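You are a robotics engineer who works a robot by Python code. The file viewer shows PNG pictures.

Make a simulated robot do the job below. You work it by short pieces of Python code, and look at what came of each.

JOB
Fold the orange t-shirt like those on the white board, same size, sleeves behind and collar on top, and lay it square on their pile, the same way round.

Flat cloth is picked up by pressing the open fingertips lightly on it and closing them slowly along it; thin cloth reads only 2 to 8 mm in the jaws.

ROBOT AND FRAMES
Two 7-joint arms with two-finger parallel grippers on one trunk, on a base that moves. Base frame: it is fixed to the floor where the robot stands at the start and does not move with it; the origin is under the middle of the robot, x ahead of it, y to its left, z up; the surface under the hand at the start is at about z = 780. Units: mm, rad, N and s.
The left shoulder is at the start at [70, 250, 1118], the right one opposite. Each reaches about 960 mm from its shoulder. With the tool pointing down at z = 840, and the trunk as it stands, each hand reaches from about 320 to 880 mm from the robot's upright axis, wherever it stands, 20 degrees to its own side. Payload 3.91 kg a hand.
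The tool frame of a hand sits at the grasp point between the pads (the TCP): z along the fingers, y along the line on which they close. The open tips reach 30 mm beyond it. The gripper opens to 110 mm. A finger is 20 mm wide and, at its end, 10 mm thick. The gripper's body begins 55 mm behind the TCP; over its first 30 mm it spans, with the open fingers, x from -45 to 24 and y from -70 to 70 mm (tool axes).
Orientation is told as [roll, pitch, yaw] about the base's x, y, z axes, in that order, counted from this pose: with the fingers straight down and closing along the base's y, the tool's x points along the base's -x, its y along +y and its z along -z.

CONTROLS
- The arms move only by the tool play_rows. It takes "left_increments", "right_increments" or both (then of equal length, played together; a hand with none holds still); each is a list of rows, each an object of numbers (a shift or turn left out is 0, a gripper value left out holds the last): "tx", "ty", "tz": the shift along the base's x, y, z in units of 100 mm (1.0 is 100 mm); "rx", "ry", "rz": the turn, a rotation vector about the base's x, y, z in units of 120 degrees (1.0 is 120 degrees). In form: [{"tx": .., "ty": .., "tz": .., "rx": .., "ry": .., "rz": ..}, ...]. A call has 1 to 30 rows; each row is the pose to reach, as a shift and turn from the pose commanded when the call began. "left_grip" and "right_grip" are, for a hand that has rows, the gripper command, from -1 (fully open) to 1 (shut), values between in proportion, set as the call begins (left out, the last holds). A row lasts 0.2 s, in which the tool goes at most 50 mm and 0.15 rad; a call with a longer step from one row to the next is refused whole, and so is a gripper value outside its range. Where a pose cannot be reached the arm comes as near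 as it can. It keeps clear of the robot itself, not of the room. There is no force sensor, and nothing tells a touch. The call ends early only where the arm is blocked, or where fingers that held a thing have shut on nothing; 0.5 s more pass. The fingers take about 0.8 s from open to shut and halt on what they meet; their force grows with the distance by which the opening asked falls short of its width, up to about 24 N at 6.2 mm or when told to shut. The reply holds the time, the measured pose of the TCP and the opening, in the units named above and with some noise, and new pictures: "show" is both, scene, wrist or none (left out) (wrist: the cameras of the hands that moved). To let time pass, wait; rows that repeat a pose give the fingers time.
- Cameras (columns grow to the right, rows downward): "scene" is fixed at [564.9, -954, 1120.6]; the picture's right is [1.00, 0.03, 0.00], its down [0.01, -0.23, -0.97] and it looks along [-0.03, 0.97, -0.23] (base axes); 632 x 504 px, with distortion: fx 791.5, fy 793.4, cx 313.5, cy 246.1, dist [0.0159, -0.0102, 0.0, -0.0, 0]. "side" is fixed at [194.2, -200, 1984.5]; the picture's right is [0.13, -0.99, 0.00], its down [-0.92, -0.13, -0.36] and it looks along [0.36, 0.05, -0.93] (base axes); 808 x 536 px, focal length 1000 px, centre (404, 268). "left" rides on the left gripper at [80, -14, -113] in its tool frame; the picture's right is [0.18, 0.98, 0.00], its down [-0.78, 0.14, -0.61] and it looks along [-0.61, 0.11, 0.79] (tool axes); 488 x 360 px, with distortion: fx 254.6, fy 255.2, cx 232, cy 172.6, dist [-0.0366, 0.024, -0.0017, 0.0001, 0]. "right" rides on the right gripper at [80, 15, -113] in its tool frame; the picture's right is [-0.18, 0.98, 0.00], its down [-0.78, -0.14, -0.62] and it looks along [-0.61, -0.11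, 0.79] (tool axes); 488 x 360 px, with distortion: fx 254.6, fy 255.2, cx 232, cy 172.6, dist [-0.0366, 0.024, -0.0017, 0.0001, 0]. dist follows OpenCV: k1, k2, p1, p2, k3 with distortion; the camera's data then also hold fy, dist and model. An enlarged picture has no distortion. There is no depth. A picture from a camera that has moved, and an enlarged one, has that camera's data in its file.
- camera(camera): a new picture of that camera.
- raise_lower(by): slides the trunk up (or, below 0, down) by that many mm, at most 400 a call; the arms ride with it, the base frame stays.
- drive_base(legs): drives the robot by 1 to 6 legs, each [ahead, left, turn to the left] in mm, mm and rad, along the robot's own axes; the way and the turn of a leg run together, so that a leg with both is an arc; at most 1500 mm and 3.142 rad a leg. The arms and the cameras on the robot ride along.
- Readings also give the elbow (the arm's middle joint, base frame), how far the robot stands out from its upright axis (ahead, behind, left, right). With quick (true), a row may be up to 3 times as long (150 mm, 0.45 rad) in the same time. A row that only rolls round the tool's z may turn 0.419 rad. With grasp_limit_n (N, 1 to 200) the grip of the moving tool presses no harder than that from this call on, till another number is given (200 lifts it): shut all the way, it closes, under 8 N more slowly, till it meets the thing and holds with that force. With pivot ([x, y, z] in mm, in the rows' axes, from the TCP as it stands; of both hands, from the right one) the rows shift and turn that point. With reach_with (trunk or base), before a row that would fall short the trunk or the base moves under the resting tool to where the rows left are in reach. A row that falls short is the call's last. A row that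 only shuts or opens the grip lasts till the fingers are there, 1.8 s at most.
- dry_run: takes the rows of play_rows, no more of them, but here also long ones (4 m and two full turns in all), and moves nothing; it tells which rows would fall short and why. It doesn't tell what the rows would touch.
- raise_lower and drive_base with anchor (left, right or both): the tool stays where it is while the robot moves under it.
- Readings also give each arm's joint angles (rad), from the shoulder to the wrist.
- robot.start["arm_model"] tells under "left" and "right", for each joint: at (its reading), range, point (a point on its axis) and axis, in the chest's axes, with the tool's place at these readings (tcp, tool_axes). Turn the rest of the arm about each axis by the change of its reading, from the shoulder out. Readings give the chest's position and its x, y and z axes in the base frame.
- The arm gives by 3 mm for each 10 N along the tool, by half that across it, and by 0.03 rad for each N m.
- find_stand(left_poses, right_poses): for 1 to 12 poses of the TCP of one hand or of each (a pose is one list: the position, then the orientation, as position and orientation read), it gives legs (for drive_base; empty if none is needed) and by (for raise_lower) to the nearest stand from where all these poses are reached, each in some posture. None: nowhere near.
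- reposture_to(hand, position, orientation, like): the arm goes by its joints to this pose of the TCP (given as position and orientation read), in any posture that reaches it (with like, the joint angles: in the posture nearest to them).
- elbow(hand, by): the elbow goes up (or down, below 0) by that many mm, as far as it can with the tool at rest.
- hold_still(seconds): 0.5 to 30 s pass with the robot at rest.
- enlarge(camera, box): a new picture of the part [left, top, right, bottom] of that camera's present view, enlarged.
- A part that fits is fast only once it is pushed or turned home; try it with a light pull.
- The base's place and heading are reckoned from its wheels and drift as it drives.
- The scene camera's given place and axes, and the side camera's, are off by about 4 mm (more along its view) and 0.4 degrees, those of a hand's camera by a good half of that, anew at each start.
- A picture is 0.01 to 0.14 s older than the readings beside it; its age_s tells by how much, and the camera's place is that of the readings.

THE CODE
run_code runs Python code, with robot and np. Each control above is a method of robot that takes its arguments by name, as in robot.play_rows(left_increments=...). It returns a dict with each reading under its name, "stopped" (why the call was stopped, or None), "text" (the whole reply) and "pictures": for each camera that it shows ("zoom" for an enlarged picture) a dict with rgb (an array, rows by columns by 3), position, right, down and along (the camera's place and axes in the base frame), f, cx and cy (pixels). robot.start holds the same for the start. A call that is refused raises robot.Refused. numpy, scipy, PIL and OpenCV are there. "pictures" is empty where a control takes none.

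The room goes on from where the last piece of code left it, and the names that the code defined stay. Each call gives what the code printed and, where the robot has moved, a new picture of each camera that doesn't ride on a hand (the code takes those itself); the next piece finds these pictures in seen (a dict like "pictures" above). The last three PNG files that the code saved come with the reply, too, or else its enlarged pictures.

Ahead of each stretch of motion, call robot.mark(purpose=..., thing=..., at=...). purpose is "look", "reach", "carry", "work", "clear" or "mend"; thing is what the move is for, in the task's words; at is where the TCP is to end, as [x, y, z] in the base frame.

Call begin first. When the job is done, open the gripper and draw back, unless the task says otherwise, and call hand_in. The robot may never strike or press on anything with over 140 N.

Request:
begin()

```text
The code runs in /workdir/runs/start0.
time_s: 0.0
left_position: [696.2, 26.6, 1076.2]
left_orientation: [0.0, -0.002, -0.003]
left_gripper_width: 110.0
left_joint angles: [1.833, 0.195, -1.614, 1.107, 1.794, -1.688, 0.915]
left_elbow: [453.0, 308.0, 1220.1]
right_position: [498.1, -467.1, 1036.4]
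right_orientation: [0.003, 0.003, 0.007]
right_gripper_width: 110.0
right_joint angles: [2.11, 1.335, -1.899, 1.874, 1.747, -1.721, 0.527]
right_elbow: [170.2, -634.0, 1170.0]
trunk travel left (down, up): [-553.0, 387.0]
robot x, y, heading: [-1.2, 2.4, -0.001]
stands out: [750.0, 290.0, 380.0, 710.0]
chest position: [4.4, -2.0, 1117.8]
chest axes: [[1.0, 0.0, -0.0039], [0.0, 1.0, 0.0017], [0.0039, -0.0017, 1.0]]
at 0 s; pictures: scene, side
```

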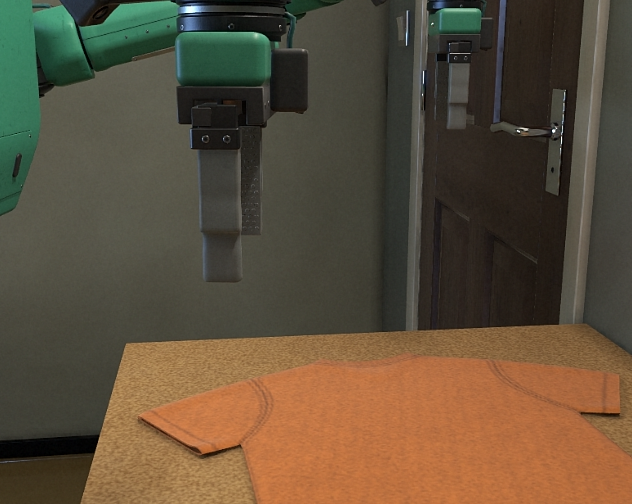

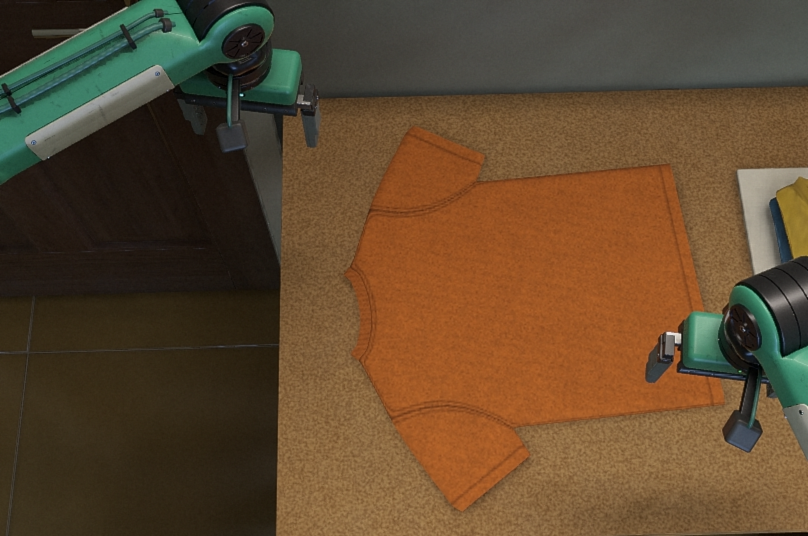

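```python
from PIL import Image
import json
print(robot.start.keys())
print(json.dumps(robot.start['arm_model'], default=str)[:3000])
P={}
for c in ['left','right','side','scene']:
    r=robot.camera(camera=c)
    P[c]=r['pictures'][c]
    print(c,{k:v for k,v in P[c].items() if k!='rgb'})
Image.fromarray(P['left']['rgb']).resize((976,720),Image.LANCZOS).save('l.png')
Image.fromarray(P['right']['rgb']).resize((976,720),Image.LANCZOS).save('r.png')
```

```text
dict_keys(['stopped', 'text', 'time_s', 'left_position', 'left_orientation', 'left_gripper_width', 'left_joint angles', 'left_elbow', 'right_position', 'right_orientation', 'right_gripper_width', 'right_joint angles', 'right_elbow', 'trunk travel left (down, up)', 'robot x, y, heading', 'stands out', 'chest position', 'chest axes', 'pictures', 'arm_model'])
{"left": {"at": [1.83242, 0.19618, -1.61443, 1.10636, 1.79472, -1.68756, 0.91368], "range": [[-1.15192, 2.96706], [-0.40143, 2.56563], [-2.56563, 2.56563], [0.03491, 2.51327], [-2.86234, 2.86234], [-2.00713, 2.00713], [-3.00197, 3.00197]], "point": [[65.6, 176.3, 0.3], [65.6, 251.9, 0.2], [179.2, 275.3, 31.0], [448.2, 310.4, 103.2], [534.6, 229.3, 122.5], [686.1, 30.9, 153.9], [686.6, 30.7, 98.9]], "axis": [[0.0, -1.0, 0.0017], [-0.2625, 0.0016, 0.9649], [-0.9464, -0.1954, -0.2571], [0.254, 0.0411, -0.9663], [-0.6021, 0.7886, -0.1247], [-0.7944, -0.6073, -0.005], [-0.0089, 0.0035, 1.0]], "slides": [false, false, false, false, false, false, false], "tcp": [687.8, 30.2, -36.1], "tool_axes": [[-1.0, 0.0044, -0.0089], [0.0044, 1.0, -0.0035], [0.0089, -0.0035, -1.0]]}, "right": {"at": [2.10958, 1.33448, -1.89927, 1.87501, 1.74777, -1.72037, 0.52691], "range": [[-1.15192, 2.96706], [-0.40143, 2.56563], [-2.56563, 2.56563], [0.03491, 2.51327], [-2.86234, 2.86234], [-2.00713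, 2.00713], [-3.00197, 3.00197]], "point": [[65.6, -172.5, 0.9], [65.6, -248.1, 1.0], [89.7, -364.8, 15.7], [164.9, -632.5, 54.0], [275.2, -590.2, 75.6], [489.2, -463.6, 114.0], [489.5, -463.6, 59.0]], "axis": [[0.0, -1.0, 0.0017], [0.5164, -0.0014, -0.8563], [0.2005, -0.972, 0.1225], [-0.2202, 0.0772, 0.9724], [0.8507, 0.5029, 0.1527], [0.5086, -0.861, 0.0024], [0.0044, -0.0002, -1.0]], "slides": [false, false, false, false, false, false, false], "tcp": [490.1, -463.7, -76.0], "tool_axes": [[-1.0, -0.0066, -0.0044], [-0.0066, 1.0, -0.0002], [0.0044, -0.0002, -1.0]]}}
left {'position': array([ 616. ,   13.1, 1189.4]), 'right': array([-1.732e-01,  9.849e-01,  2.000e-04]), 'down': array([0.7752, 0.1362, 0.6168]), 'along': array([ 0.6075,  0.107 , -0.7871]), 'f': 254.6, 'cx': 232.0, 'cy': 172.6, 'fy': 255.2, 'dist': array([-0.0366,  0.024 , -0.0017,  0.0001,  0.    ]), 'model': 'radial', 'age_s': 0.086}
right {'position': array([ 418.4, -453.2, 1149.6]), 'right': array([0.1721, 0.9851, 0.0032]), 'down': array([ 0.7781, -0.1379,  0.6127]), 'along': array([ 0.6041, -0.103 , -0.7903]), 'f': 254.6, 'cx': 232.0, 'cy': 172.6, 'fy': 255.2, 'dist': array([-0.0366,  0.024 , -0.0017,  0.0001,  0.    ]), 'model': 'radial', 'age_s': 0.103}
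side {'position': array([ 194.2, -200. , 1984.5]), 'right': array([ 0.1345, -0.9909,  0.    ]), 'down': array([-0.9231, -0.1253, -0.3634]), 'along': array([ 0.3601,  0.0489, -0.9316]), 'f': 1000.2, 'cx': 404.0, 'cy': 268.0, 'age_s': 0.089}
scene {'position': array([ 564.9, -954. , 1120.6]), 'right': array([0.9996, 0.0274, 0.    ]), 'down': array([ 0.0062, -0.2261, -0.9741]), 'along': array([-0.0267,  0.9737, -0.2261]), 'f': 791.5, 'cx': 313.5, 'cy': 246.1, 'fy': 793.4, 'dist': array([ 0.0159, -0.0102,  0.    , -0.    ,  0.    ]), 'model': 'radial', 'age_s': 0.075}
at 0 s; pictures: l.png, r.png
```

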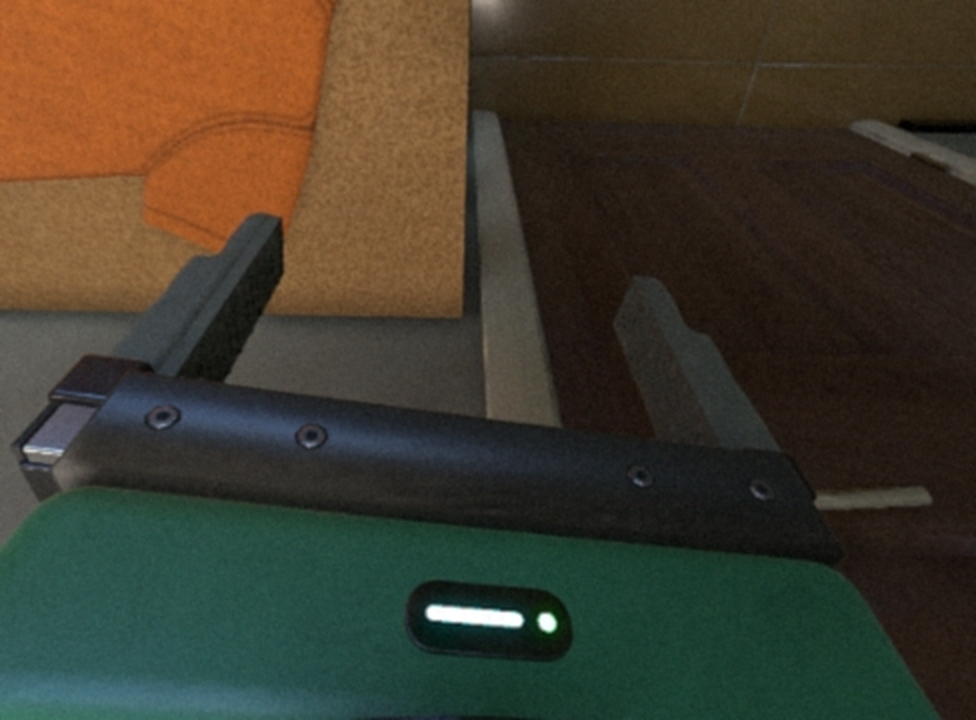

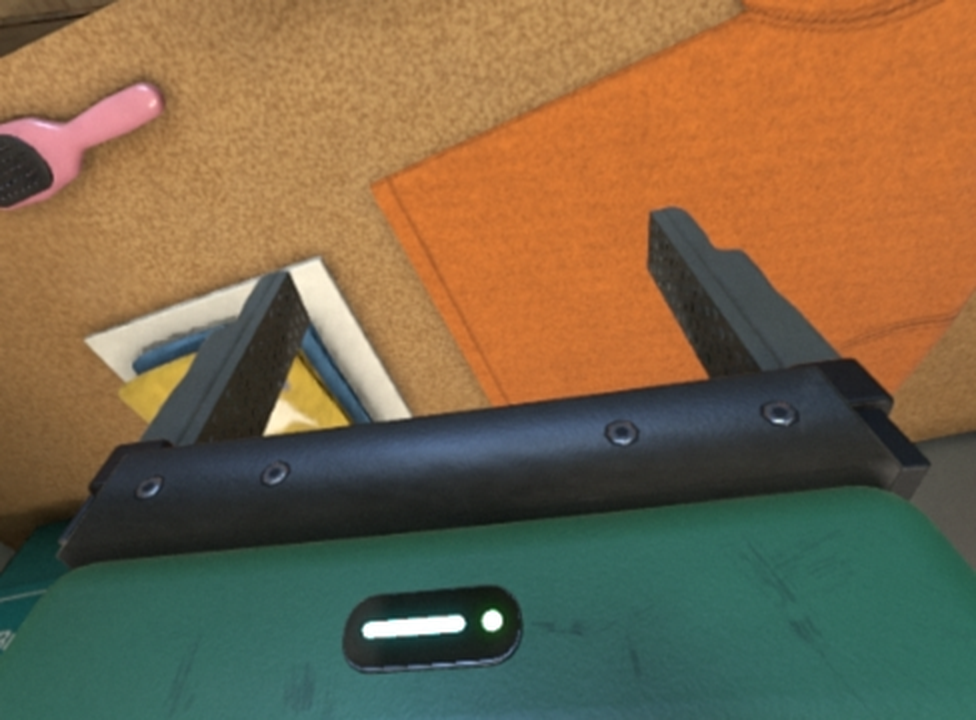

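```python
import cv2
def ray(p,u,v):
    x=(u-p['cx'])/p['f']; y=(v-p['cy'])/p.get('fy',p['f'])
    if 'dist' in p and p['dist'] is not None:
        K=np.array([[p['f'],0,p['cx']],[0,p.get('fy',p['f']),p['cy']],[0,0,1]])
        x,y=cv2.undistortPoints(np.array([[[u,v]]],float),K,np.array(p['dist'],float))[0,0]
    d=np.array(p['right'])*x+np.array(p['down'])*y+np.array(p['along'])
    return np.array(p['position'],float),d/np.linalg.norm(d)
def hit(p,u,v,z=780):
    o,d=ray(p,u,v); return o+d*(z-o[2])/d[2]
def proj(p,X):
    X=np.atleast_2d(np.array(X,float))-np.array(p['position'])
    c=np.stack([X@np.array(p['right']),X@np.array(p['down']),X@np.array(p['along'])],1)
    x=c[:,0]/c[:,2]; y=c[:,1]/c[:,2]
    if 'dist' in p and p['dist'] is not None:
        k1,k2,p1,p2,k3=p['dist']; r2=x*x+y*y; g=1+k1*r2+k2*r2*r2+k3*r2**3
        x,y=x*g+2*p1*x*y+p2*(r2+2*x*x), y*g+p1*(r2+2*y*y)+2*p2*x*y
    return np.stack([x*p['f']+p['cx'],y*p.get('fy',p['f'])+p['cy']],1), c[:,2]
def tri(obs):
    A=np.zeros((3,3));b=np.zeros(3);rs=[]
    for p,u,v in obs:
        o,d=ray(p,u,v);M=np.eye(3)-np.outer(d,d);A+=M;b+=M@o;rs.append((o,M))
    X=np.linalg.solve(A,b)
    return X,[float(np.linalg.norm(M@(X-o))) for o,M in rs]
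def ortho(p,x0,x1,y0,y1,z=780,s=1.5,grid=50,name=None):
    # top view: up=+x, left=+y
    W=int((y1-y0)*s);H=int((x1-x0)*s)
    yy,xx=np.meshgrid(y1-(np.arange(W)+.5)/s,x1-(np.arange(H)+.5)/s)
    uv,dep=proj(p,np.stack([xx.ravel(),yy.ravel(),np.full(xx.size,z)],1))
    uv[dep<=1]=-100
    im=cv2.remap(np.ascontiguousarray(p['rgb']),uv[:,0].reshape(H,W).astype('f4'),uv[:,1].reshape(H,W).astype('f4'),cv2.INTER_CUBIC)
    if grid:
        ov=im.copy()
        for x in range(int(np.ceil(x0/grid))*grid,int(x1)+1,grid):
            r=int((x1-x)*s);cv2.line(ov,(0,r),(W,r),(255,255,255),1)
        for y in range(int(np.ceil(y0/grid))*grid,int(y1)+1,grid):
            c=int((y1-y)*s);cv2.line(ov,(c,0),(c,H),(255,255,255),1)
        im=cv2.addWeighted(im,.75,ov,.25,0)
        for x in range(int(np.ceil(x0/grid))*grid,int(x1)+1,grid):
            cv2.putText(im,str(x),(2,int((x1-x)*s)-2),0,.4,(0,255,255),1)
        for y in range(int(np.ceil(y0/grid))*grid,int(y1)+1,grid):
            cv2.putText(im,str(y),(int((y1-y)*s)+2,12),0,.4,(0,255,255),1)
    if name: Image.fromarray(im).save(name)
    return im
ortho(P['side'],300,950,-800,50,s=1.4,name='o.png')
z=robot.enlarge(camera='side',box=[688,140,808,300])['pictures']['zoom']; Zp0=z
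Image.fromarray(z['rgb']).save('z1.png'); print(z['rgb'].shape)
z=robot.enlarge(camera='side',box=[320,220,440,400])['pictures']['zoom']
Image.fromarray(z['rgb']).save('z2.png')
```

```text
(536, 808, 3)
at 0 s; pictures: o.png, z1.png, z2.png
```

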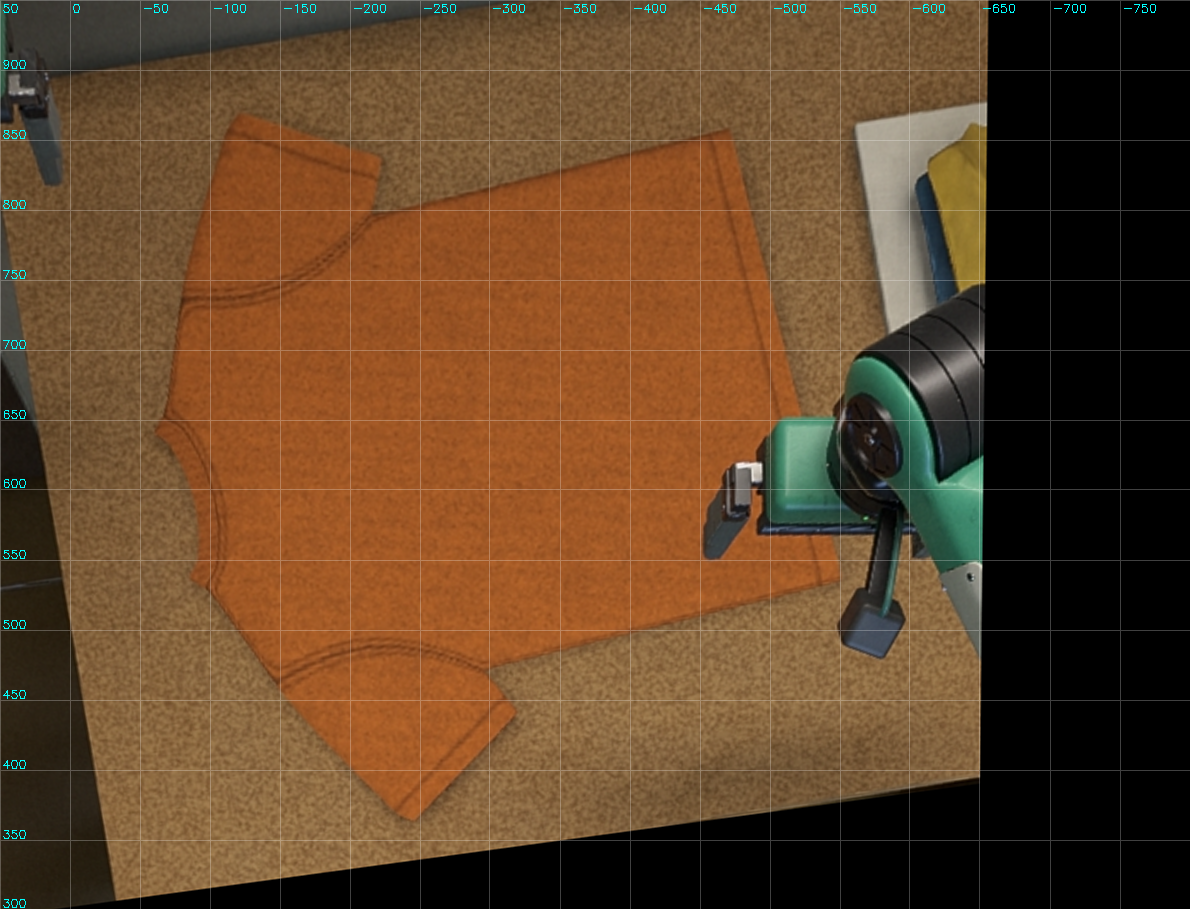

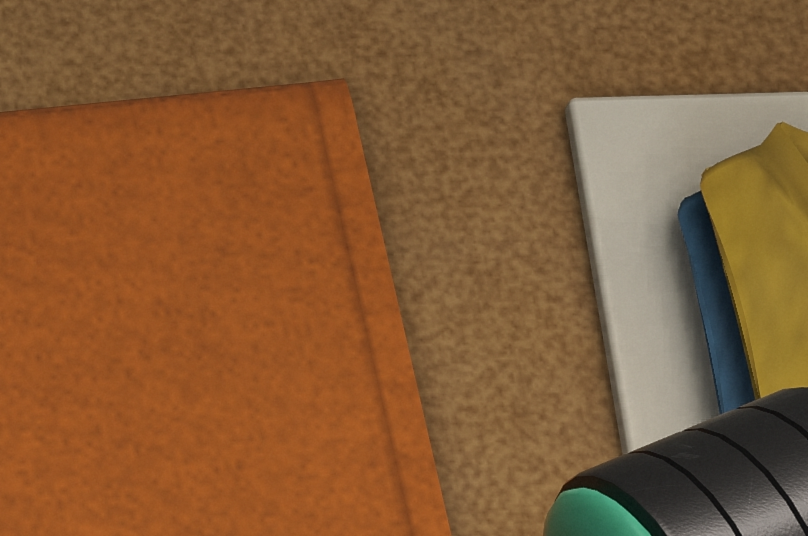

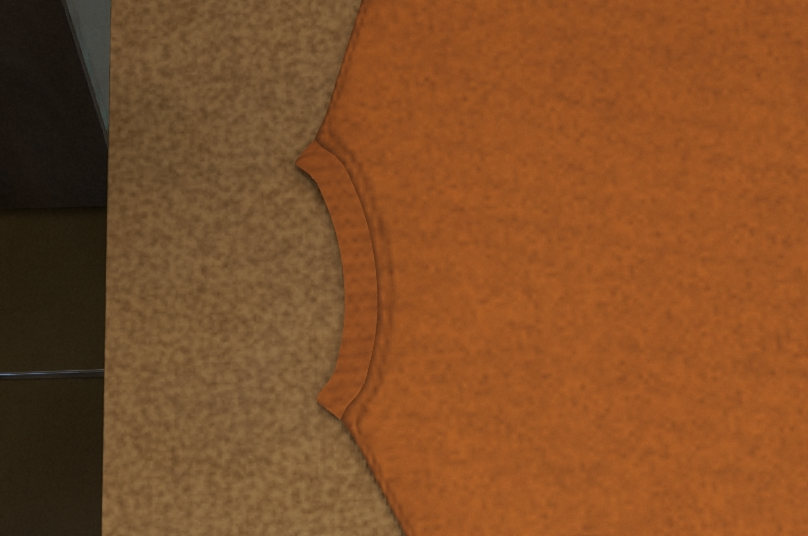

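```python
ortho(P['right'],300,950,-1050,-200,s=1.3,name='o.png')
z=robot.enlarge(camera='right',box=[30,110,220,240])['pictures']['zoom']; Zr0=z
Image.fromarray(z['rgb']).save('z1.png'); print(z['rgb'].shape)
ortho(P['scene'],300,950,-400,100,s=1.4,name='o2.png')
```

```text
(360, 488, 3)
at 0 s; pictures: o.png, z1.png, o2.png
```

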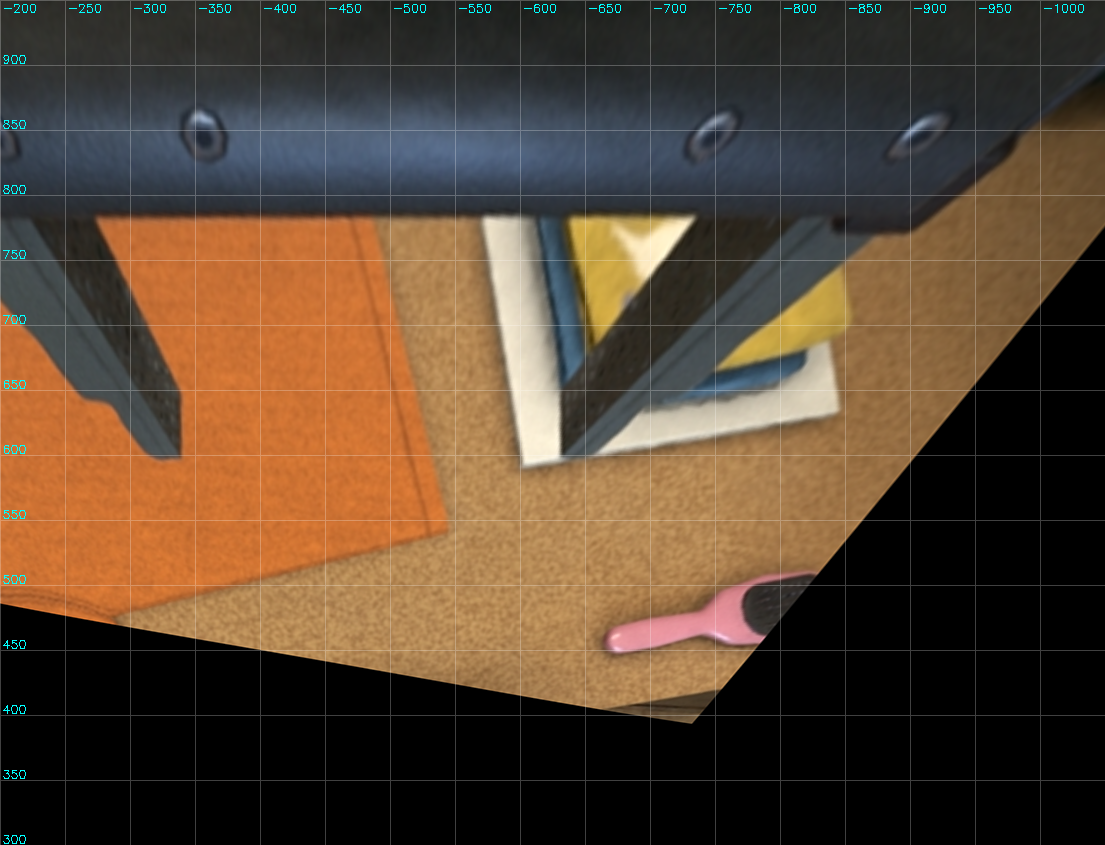

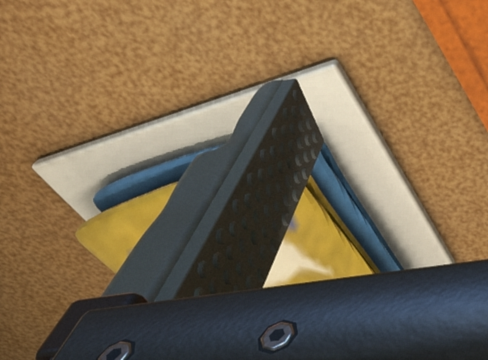

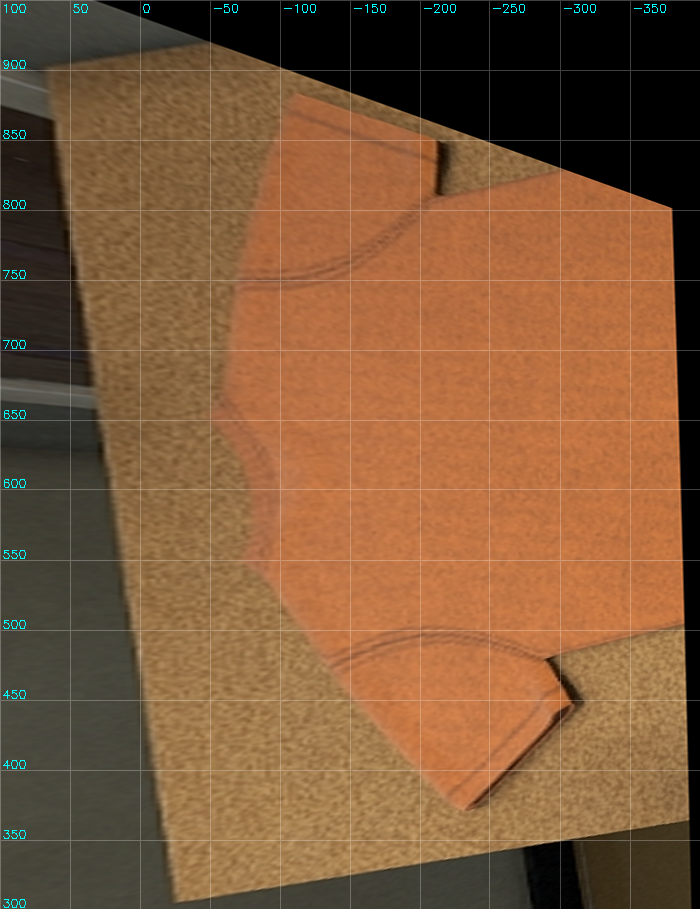

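```python
z=robot.enlarge(camera='right',box=[0,0,120,88])['pictures']['zoom']
Image.fromarray(z['rgb']).resize((976,720),Image.LANCZOS).save('z1.png')
z=robot.enlarge(camera='side',box=[508,336,808,536])['pictures']['zoom']
Image.fromarray(z['rgb']).save('z2.png')
z=robot.enlarge(camera='scene',box=[120,360,300,504])['pictures']['zoom']; Zs0=z
Image.fromarray(z['rgb']).save('z3.png')
S=P['side'];C=P['scene']
for n,a,b in [('tbl far-left',(283,98),(585,323)),('near sleeve top',(460,511),(138,418)),('near sleeve bot',(529,455),(202,453)),('near armpit',(515,426),(242,445)),('far sleeve top',(413,127),(619,373)),('far sleeve bot',(485,157),(620,413)),('far armpit',(477,183),(580,412))]:
    print(n,tri([(S,*a),(C,*b)]), hit(S,*a))
Y=np.radians
for yl,yr in [(-76,-76),(-76,104),(104,104),(104,-76)]:
    L=[[838,-173,812,0,0,Y(yl)],[410,-280,812,0,0,Y(yl)],[560,-240,830,0,0,Y(yl)]]
    R=[[840,-460,812,0,0,Y(yr)],[550,-530,812,0,0,Y(yr)]]
    r=robot.find_stand(left_poses=L,right_poses=R); print(yl,yr,r['text'])
```

```text
tbl far-left (array([894.39867533,  63.23621832, 779.19416364]), [5.558646352044939, 5.558646352044798]) [887.57628213  63.20105716 780.        ]
near sleeve top (array([ 368.40892406, -242.10297228,  780.69306119]), [5.203515592428632, 5.203515592428679]) [ 363.51221321 -243.72235995  780.        ]
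near sleeve bot (array([ 444.31694077, -317.01712194,  783.66625217]), [4.7172182924565895, 4.717218292456563]) [ 440.42092114 -318.53387871  780.        ]
near armpit (array([ 477.56571063, -297.38503836,  781.68537769]), [4.607994203839571, 4.607994203839628]) [ 473.34750722 -298.48021248  780.        ]
far sleeve top (array([ 873.30266553, -122.08787464,  782.78963592]), [7.302026819693244, 7.302026819693219]) [ 866.57697259 -121.12828989  780.        ]
far sleeve bot (array([ 839.83213179, -224.36508327,  782.69654938]), [6.44548339540178, 6.44548339540164]) [ 834.02087924 -223.57093628  780.        ]
far armpit (array([ 802.21177894, -217.81598761,  779.80879816]), [7.49165984050124, 7.491659840501094]) [ 793.78316569 -217.08074056  780.        ]
-76 -76 legs: [[150.0, -375.0, 0.0], [0.0, 0.0, 0.262]]
by: 0.0
-76 104 legs: [[150.0, -375.0, 0.0], [0.0, 0.0, 0.262]]
by: 0.0
104 104 legs: [[150.0, -375.0, 0.0], [0.0, 0.0, 0.262]]
by: 0.0
104 -76 legs: [[150.0, -375.0, 0.0], [0.0, 0.0, 0.262]]
by: 0.0
at 0 s; pictures: scene, side, z1.png, z2.png, z3.png
```

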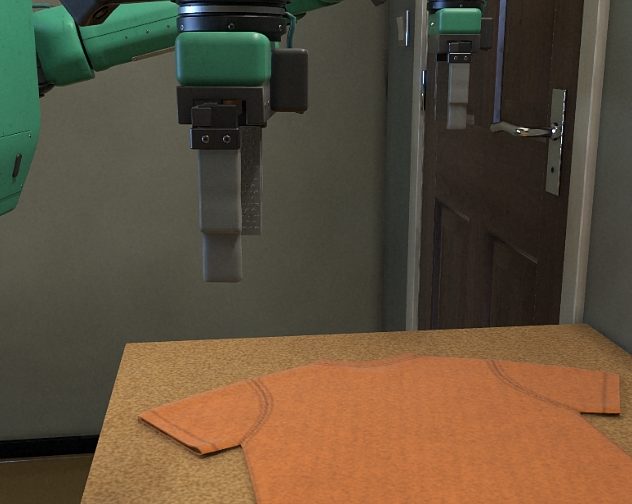

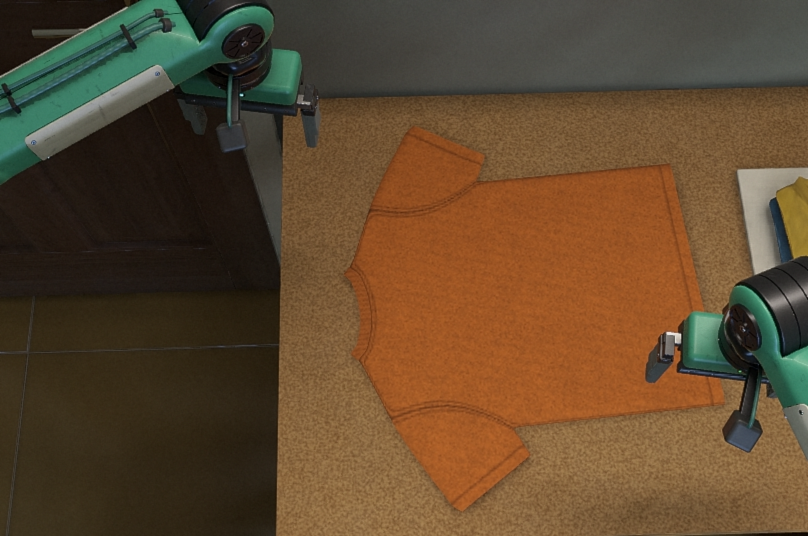

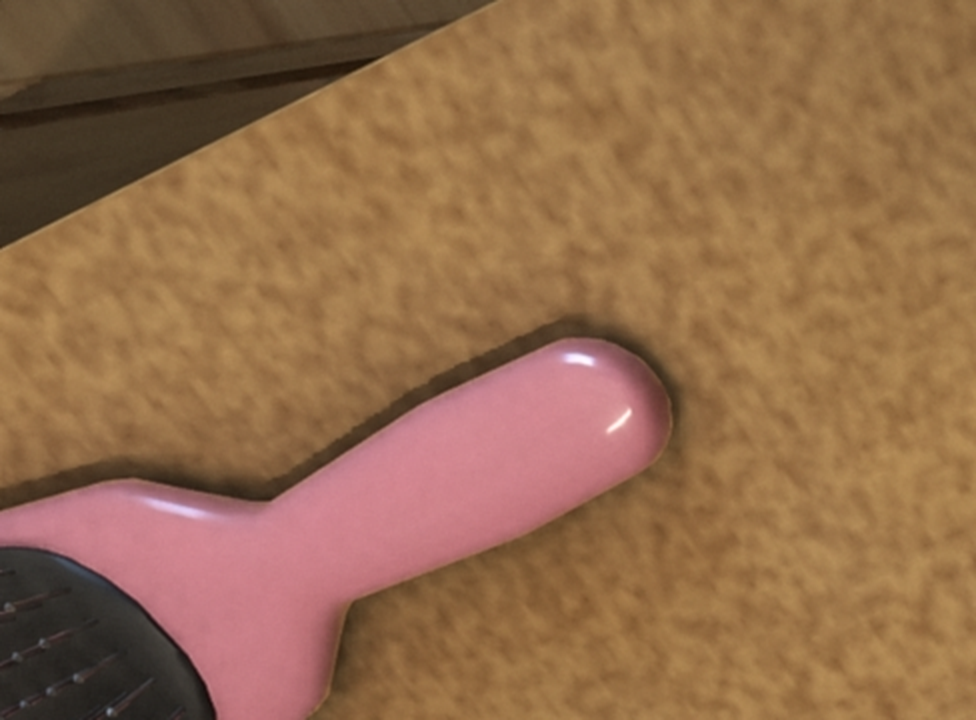

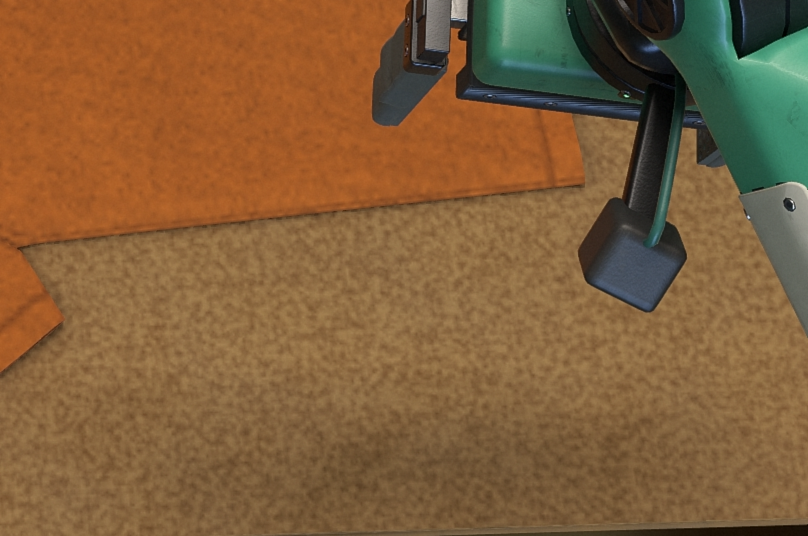

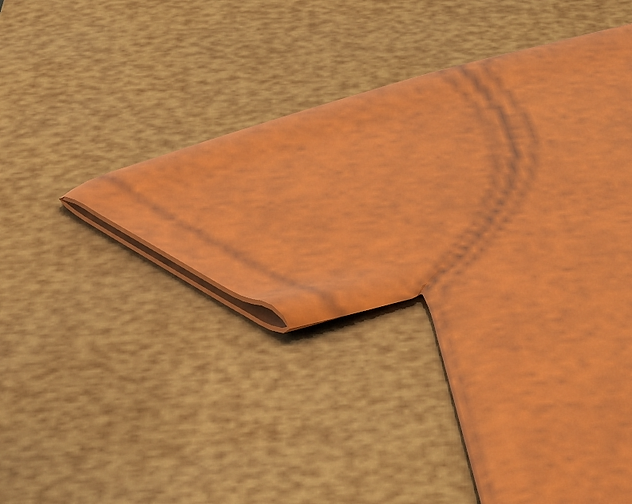

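```python
from scipy.spatial.transform import Rotation as Rot, Slerp
from scipy.interpolate import CubicSpline
last=robot.start
CMD={}
def sync(r,hands=('left','right')):
    for h in hands:
        CMD[h]=(np.array(r[h+'_position'],float),Rot.from_euler('xyz',r[h+'_orientation']))
sync(robot.start)
def g_of(w): return float(np.clip(1-2*w/110,-1,1))
def RZ(d): return Rot.from_euler('z',d,degrees=True)
def rows_of(h,poses):
    p0,R0=CMD[h];out=[]
    for p,R in poses:
        d=(np.array(p)-p0)/100; rv=(R*R0.inv()).as_rotvec()/np.radians(120)
        out.append(dict(tx=float(d[0]),ty=float(d[1]),tz=float(d[2]),rx=float(rv[0]),ry=float(rv[1]),rz=float(rv[2])))
    return out
def ease(n,k=0.25):
    t=np.linspace(0,1,2001);v=np.minimum(1,np.minimum(t,1-t)/k+0.12);s=np.cumsum(v);s=(s-s[0])/(s[-1]-s[0])
    return np.interp(np.arange(1,n+1)/n,t,s)
def path(h,wps,n,start=None,k=0.25,u=None):
    # wps: list of (pos,Rot); smooth curve through them
    W=[start or CMD[h]]+[(np.array(p,float),R) for p,R in wps]
    Pp=np.array([w[0] for w in W])
    if u is None:
        d=[max(np.linalg.norm(Pp[i+1]-Pp[i])/50,(W[i+1][1]*W[i][1].inv()).magnitude()/0.15,1e-3) for i in range(len(W)-1)]
        u=np.r_[0,np.cumsum(d)]
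    u=np.array(u,float)/u[-1]
    from scipy.interpolate import PchipInterpolator
    f=PchipInterpolator(u,Pp); sl=Slerp(u,Rot.concatenate([w[1] for w in W]))
    return [(f(s),sl(min(s,1.0))) for s in ease(n,k)]
def steps(h,poses):
    W=[CMD[h]]+list(poses)
    return round(max(np.linalg.norm(W[i+1][0]-W[i][0]) for i in range(len(poses))),1),round(max((W[i+1][1]*W[i][1].inv()).magnitude() for i in range(len(poses))),3)
def show(r):
    print('t',r['time_s'],'stopped',r['stopped'])
    for h in ('left','right'):
        print(' ',h,r[h+'_position'],np.round(np.degrees(r[h+'_orientation']),1),'w',r[h+'_gripper_width'],'cmd',np.round(CMD[h][0],1),'elb',r[h+'_elbow'],'q',r[h+'_joint angles'])
def play(L=None,R=None,lw=None,rw=None,dry=False,**kw):
    global last
    a={}
    if L is not None:
        a['left_increments']=rows_of('left',L)
        if lw is not None and not dry:a['left_grip']=g_of(lw)
    if R is not None:
        a['right_increments']=rows_of('right',R)
        if rw is not None and not dry:a['right_grip']=g_of(rw)
    if dry:
        print({h:steps(h,p) for h,p in (('left',L),('right',R)) if p is not None})
        r=robot.dry_run(**a);print(r['text']);return r
    r=robot.play_rows(**a,**kw);last=r
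    if L is not None:CMD['left']=(np.array(L[-1][0]),L[-1][1])
    if R is not None:CMD['right']=(np.array(R[-1][0]),R[-1][1])
    show(r)
    if r['stopped']:print(r['text'])
    return r
def cam(c): return robot.camera(camera=c)['pictures'][c]
def zoom(c,box): return robot.enlarge(camera=c,box=[int(b) for b in box])['pictures']['zoom']
def save(p,name,s=2):
    im=Image.fromarray(p['rgb']); im.resize((int(im.width*s),int(im.height*s)),Image.LANCZOS).save(name)
Rp=path('right',[([490,-520,1100],RZ(-76.3))],12)
play(R=Rp,dry=True)
robot.mark(purpose='look',thing='the pile on the white board',at=[490,-520,1100])
r=play(R=Rp,rw=50)
R1=cam('right');save(R1,'r.png')
ortho(R1,300,1000,-1100,-400,z=780,s=1.3,name='o.png')
```

```text
{'right': (np.float64(8.6), 0.138)}
every row is in reach
t 3.5 stopped None
  left [696.4, 26.5, 1076.3] [ 0.1  0.  -0.2] w 110.0 cmd [ 696.2   26.6 1076.2] elb [453.0, 308.0, 1220.1] q [1.833, 0.195, -1.614, 1.103, 1.794, -1.689, 0.913]
  right [488.3, -519.1, 1101.1] [  0.   -0.1 -76.3] w 50.2 cmd [ 490. -520. 1100.] elb [154.7, -637.0, 1173.1] q [2.199, 1.363, -1.833, 1.758, 1.759, -1.892, 1.74]
at 4 s; pictures: scene, side, r.png, o.png
```

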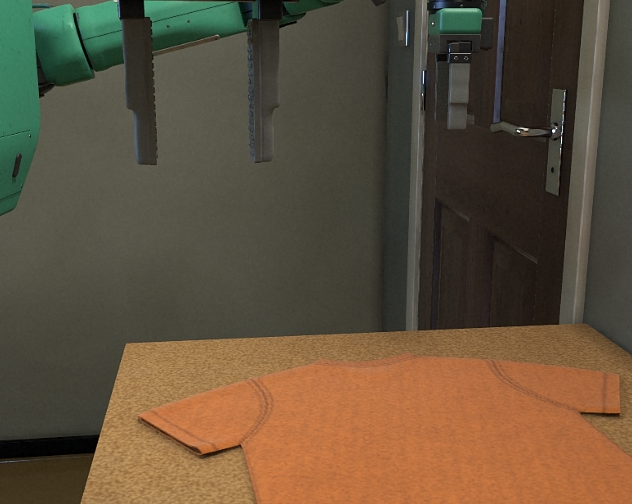

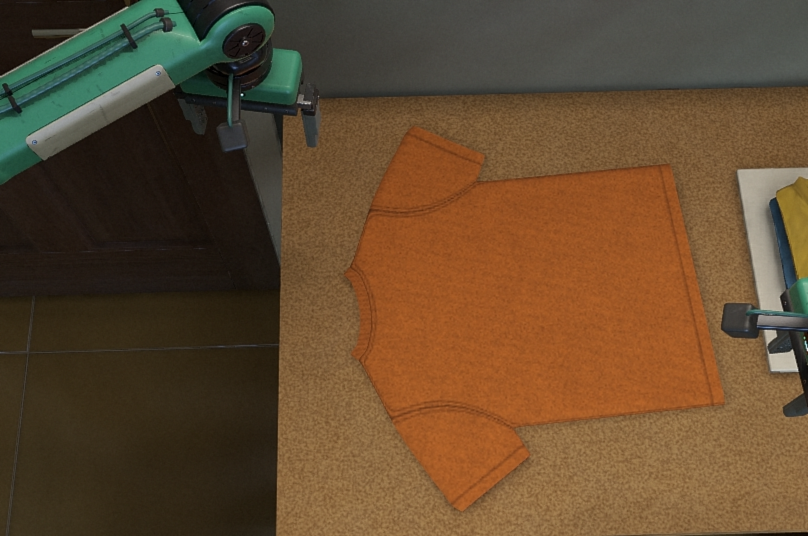

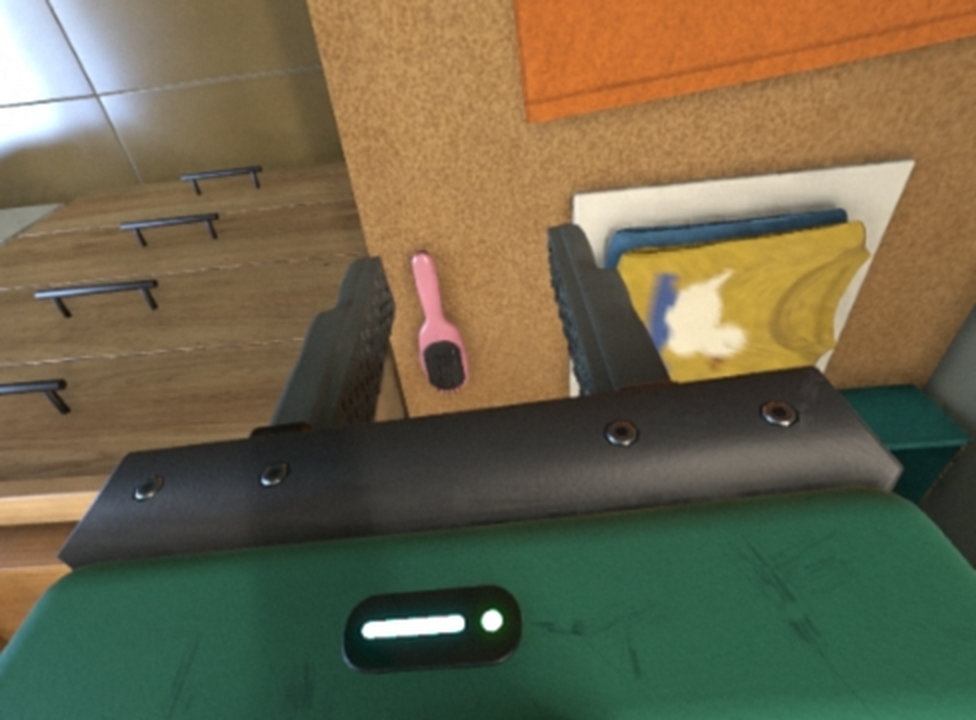

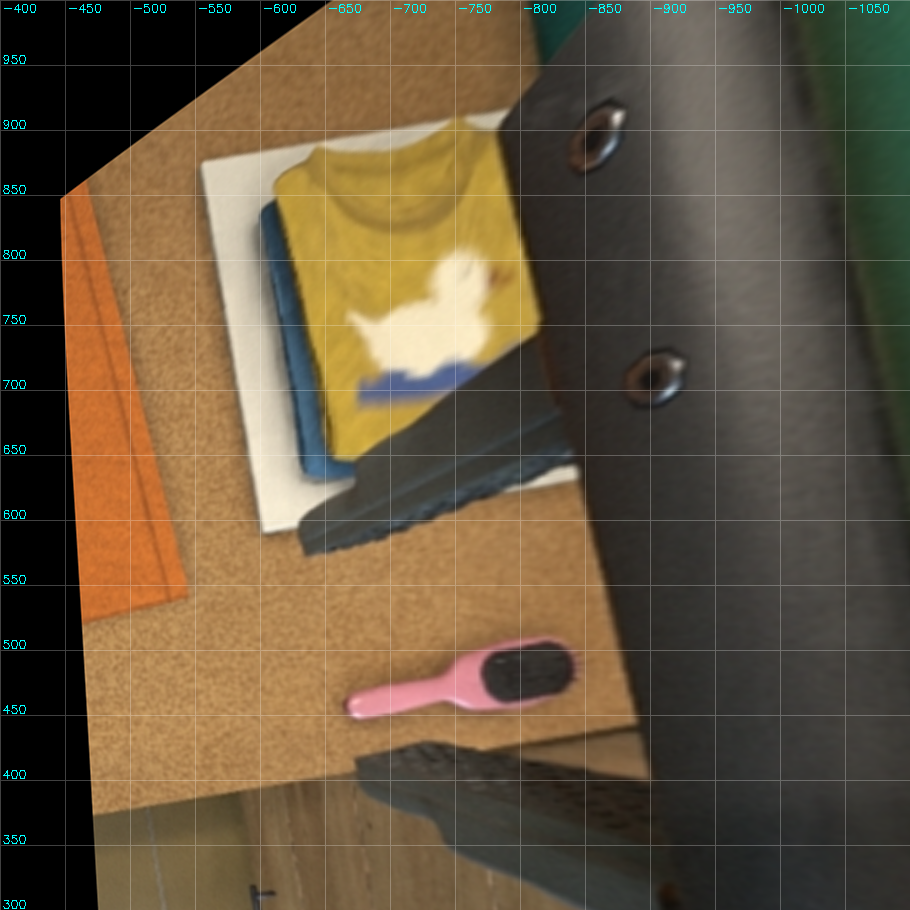

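```python
for uv in [(340,163),(80,197),(200,180)]:
    print('chest foot',hit(R1,uv[0]/2,uv[1]/2,0))
for n,uv in [('h1',(262,168)),('h2',(218,216)),('h3',(158,285)),('h4',(66,384)),('top',(90,478)),('top',(2,484)),('top2',(70,520)),('top3',(2,572))]:
    o,d=ray(R1,uv[0]/2,uv[1]/2)
    print(n,[np.round(o+d*(y-o[1])/d[1]) for y in (-800,-850,-900)])
Z1=zoom('right',[280,70,470,210]);save(Z1,'z1.png')
Z2=zoom('right',[0,60,220,340]);save(Z2,'z2.png')
Zp1=zoom('side',[688,150,808,390]);save(Zp1,'z3.png',1.5)
S1=seen['side']
```

```text
chest foot [ 213.72747886 -855.76193228    0.        ]
chest foot [-443.7013826  -975.66355518    0.        ]
chest foot [-131.53733515 -915.35697678    0.        ]
h1 [array([ 106., -800.,  214.]), array([  54., -850.,   77.]), array([   2., -900.,  -61.])]
h2 [array([ 106., -800.,  441.]), array([  54., -850.,  335.]), array([   2., -900.,  228.])]
h3 [array([ 109., -800.,  654.]), array([  58., -850.,  577.]), array([   6., -900.,  499.])]
h4 [array([ 107., -800.,  843.]), array([  55., -850.,  792.]), array([   3., -900.,  741.])]
top [array([ 193., -800.,  953.]), array([ 153., -850.,  917.]), array([ 113., -900.,  881.])]
top [array([ 128., -800.,  962.]), array([  79., -850.,  927.]), array([  30., -900.,  892.])]
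top2 [array([ 200., -800.,  992.]), array([ 161., -850.,  961.]), array([ 122., -900.,  931.])]
top3 [array([ 179., -800., 1034.]), array([ 137., -850., 1009.]), array([  95., -900.,  984.])]
at 4 s; pictures: z1.png, z2.png, z3.png
```

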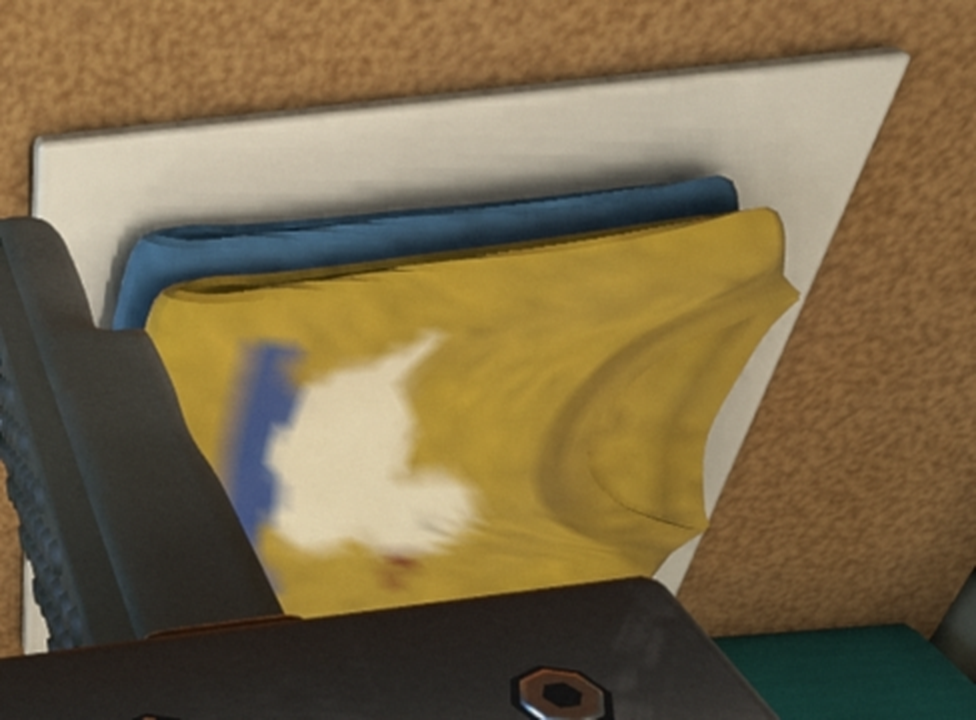

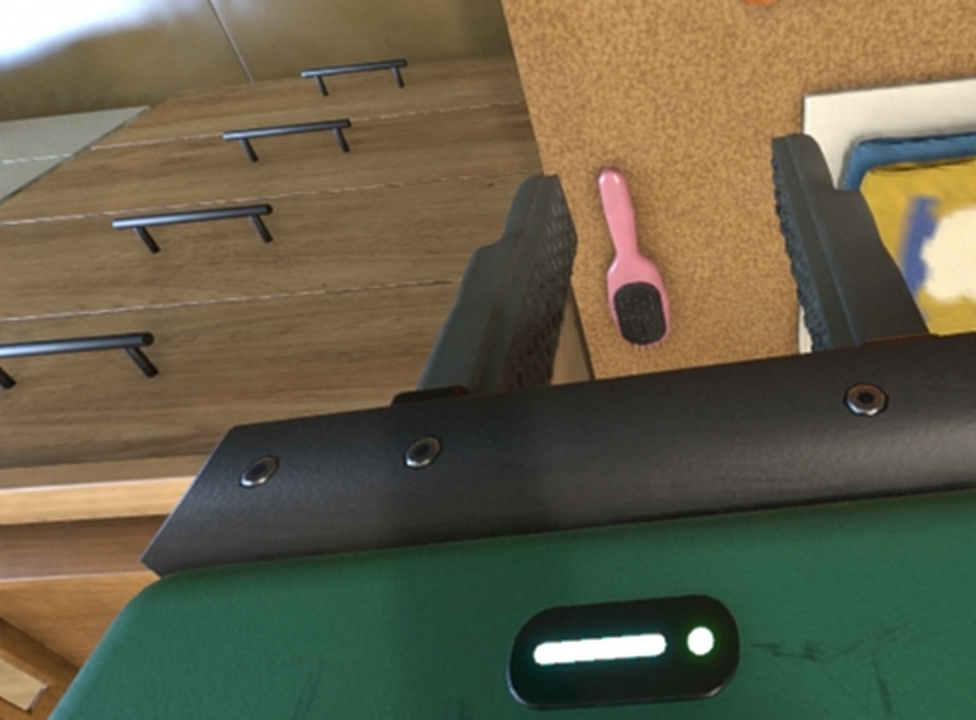

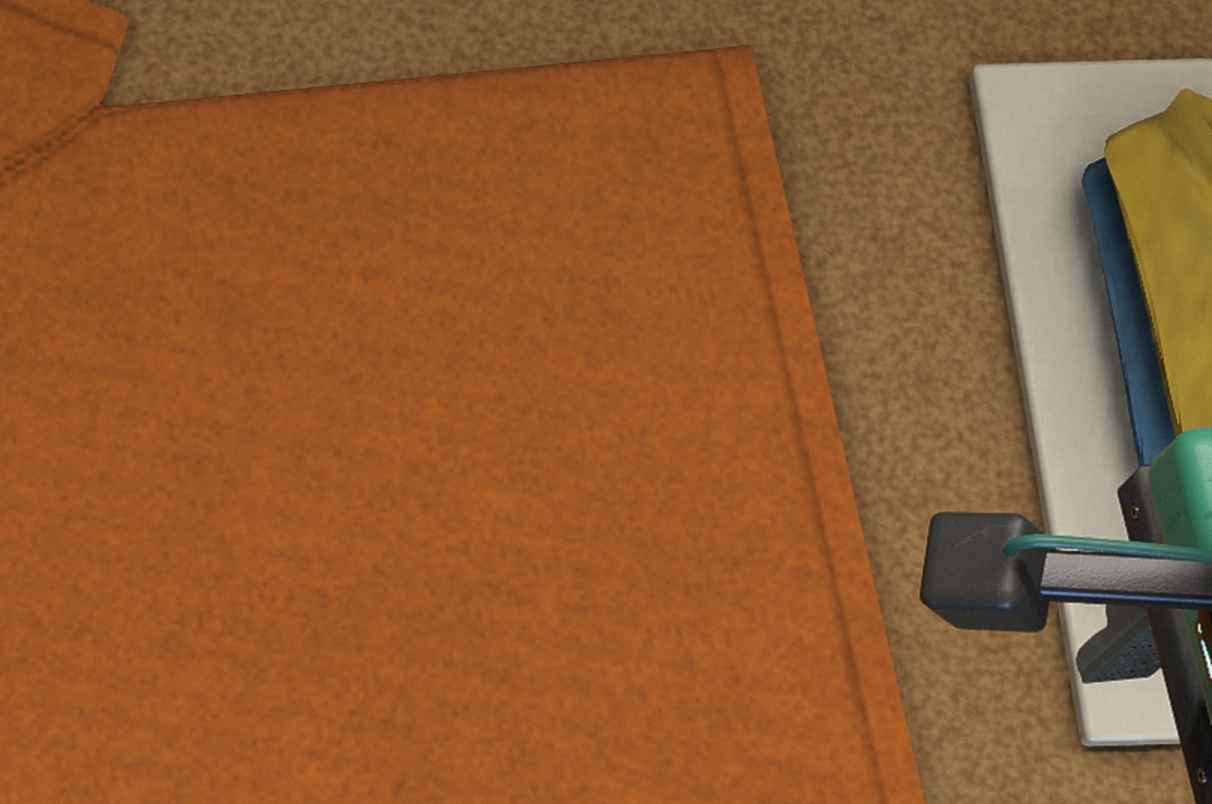

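```python
print('door handle',hit(S1,33,33,1020),hit(S1,85,33,1020), tri([(S1,33,33),(C,497,127)]))
Rt=RZ(-85)*Rot.from_euler('y',-40,degrees=True)
print('finger dir',Rt.apply([0,0,-1]))
Rp=path('right',[([560,-570,1170],Rt)],8)
Lp=path('left',[([735,140,1020],RZ(-81.3))],12)
Rp=path('right',[([560,-570,1170],Rt)],12)
r=play(L=Lp,R=Rp,dry=True)
```

```text
door handle [ 794.97150469  308.21522127 1020.        ] [ 802.94151185  249.49789714 1020.        ] (array([ 809.84465101,  311.55911309, 1015.84881736]), [10.55113482593291, 10.551134825932799])
finger dir [ 0.05602263 -0.64034161 -0.76604444]
{'left': (np.float64(13.7), 0.146), 'right': (np.float64(11.5), 0.074)}
every row is in reach
at 4 s; pictures: scene, side
```

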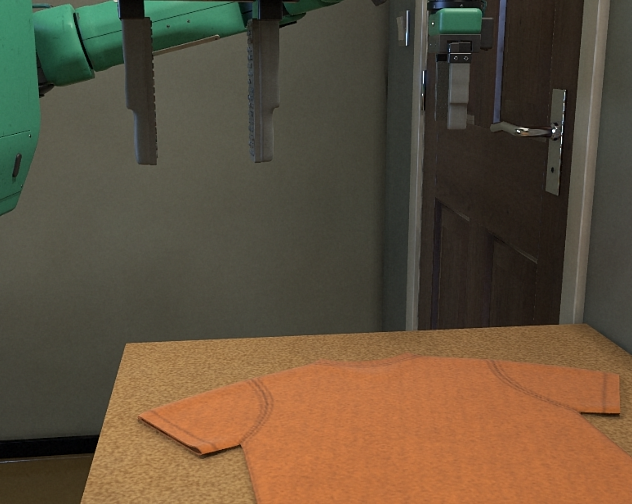

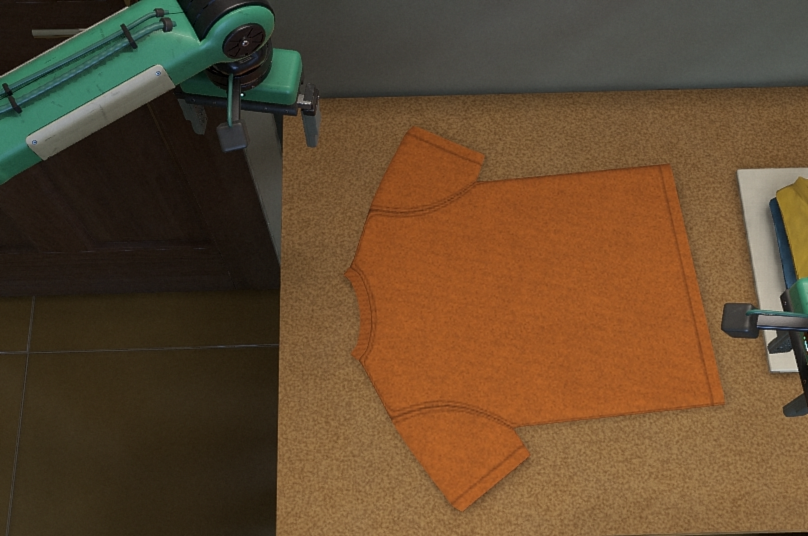

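```python
Lp=path('left',[([715,120,1020],RZ(-81.3))],12)
robot.mark(purpose='look',thing='the pile and the room for the base and elbow',at=[560,-570,1170])
r=play(L=Lp,R=Rp,lw=50)
R2=cam('right');save(R2,'r.png');L2=cam('left');save(L2,'l.png')
ortho(R2,550,1000,-950,-500,z=820,s=2,name='o.png')
```

```text
t 7.0 stopped None
  left [714.0, 121.4, 1021.3] [ -0.3   0.2 -81.1] w 50.2 cmd [ 715.  120. 1020.] elb [445.2, 378.0, 1176.9] q [1.73, 0.375, -1.587, 1.192, 1.691, -1.667, -0.593]
  right [558.8, -569.0, 1171.2] [ -0.3 -40.  -84.8] w 50.2 cmd [ 560. -570. 1170.] elb [218.2, -603.1, 1235.0] q [2.283, 1.124, -1.983, 1.656, 1.18, -2.0, 1.754]
at 7 s; pictures: scene, side, r.png, l.png, o.png
```

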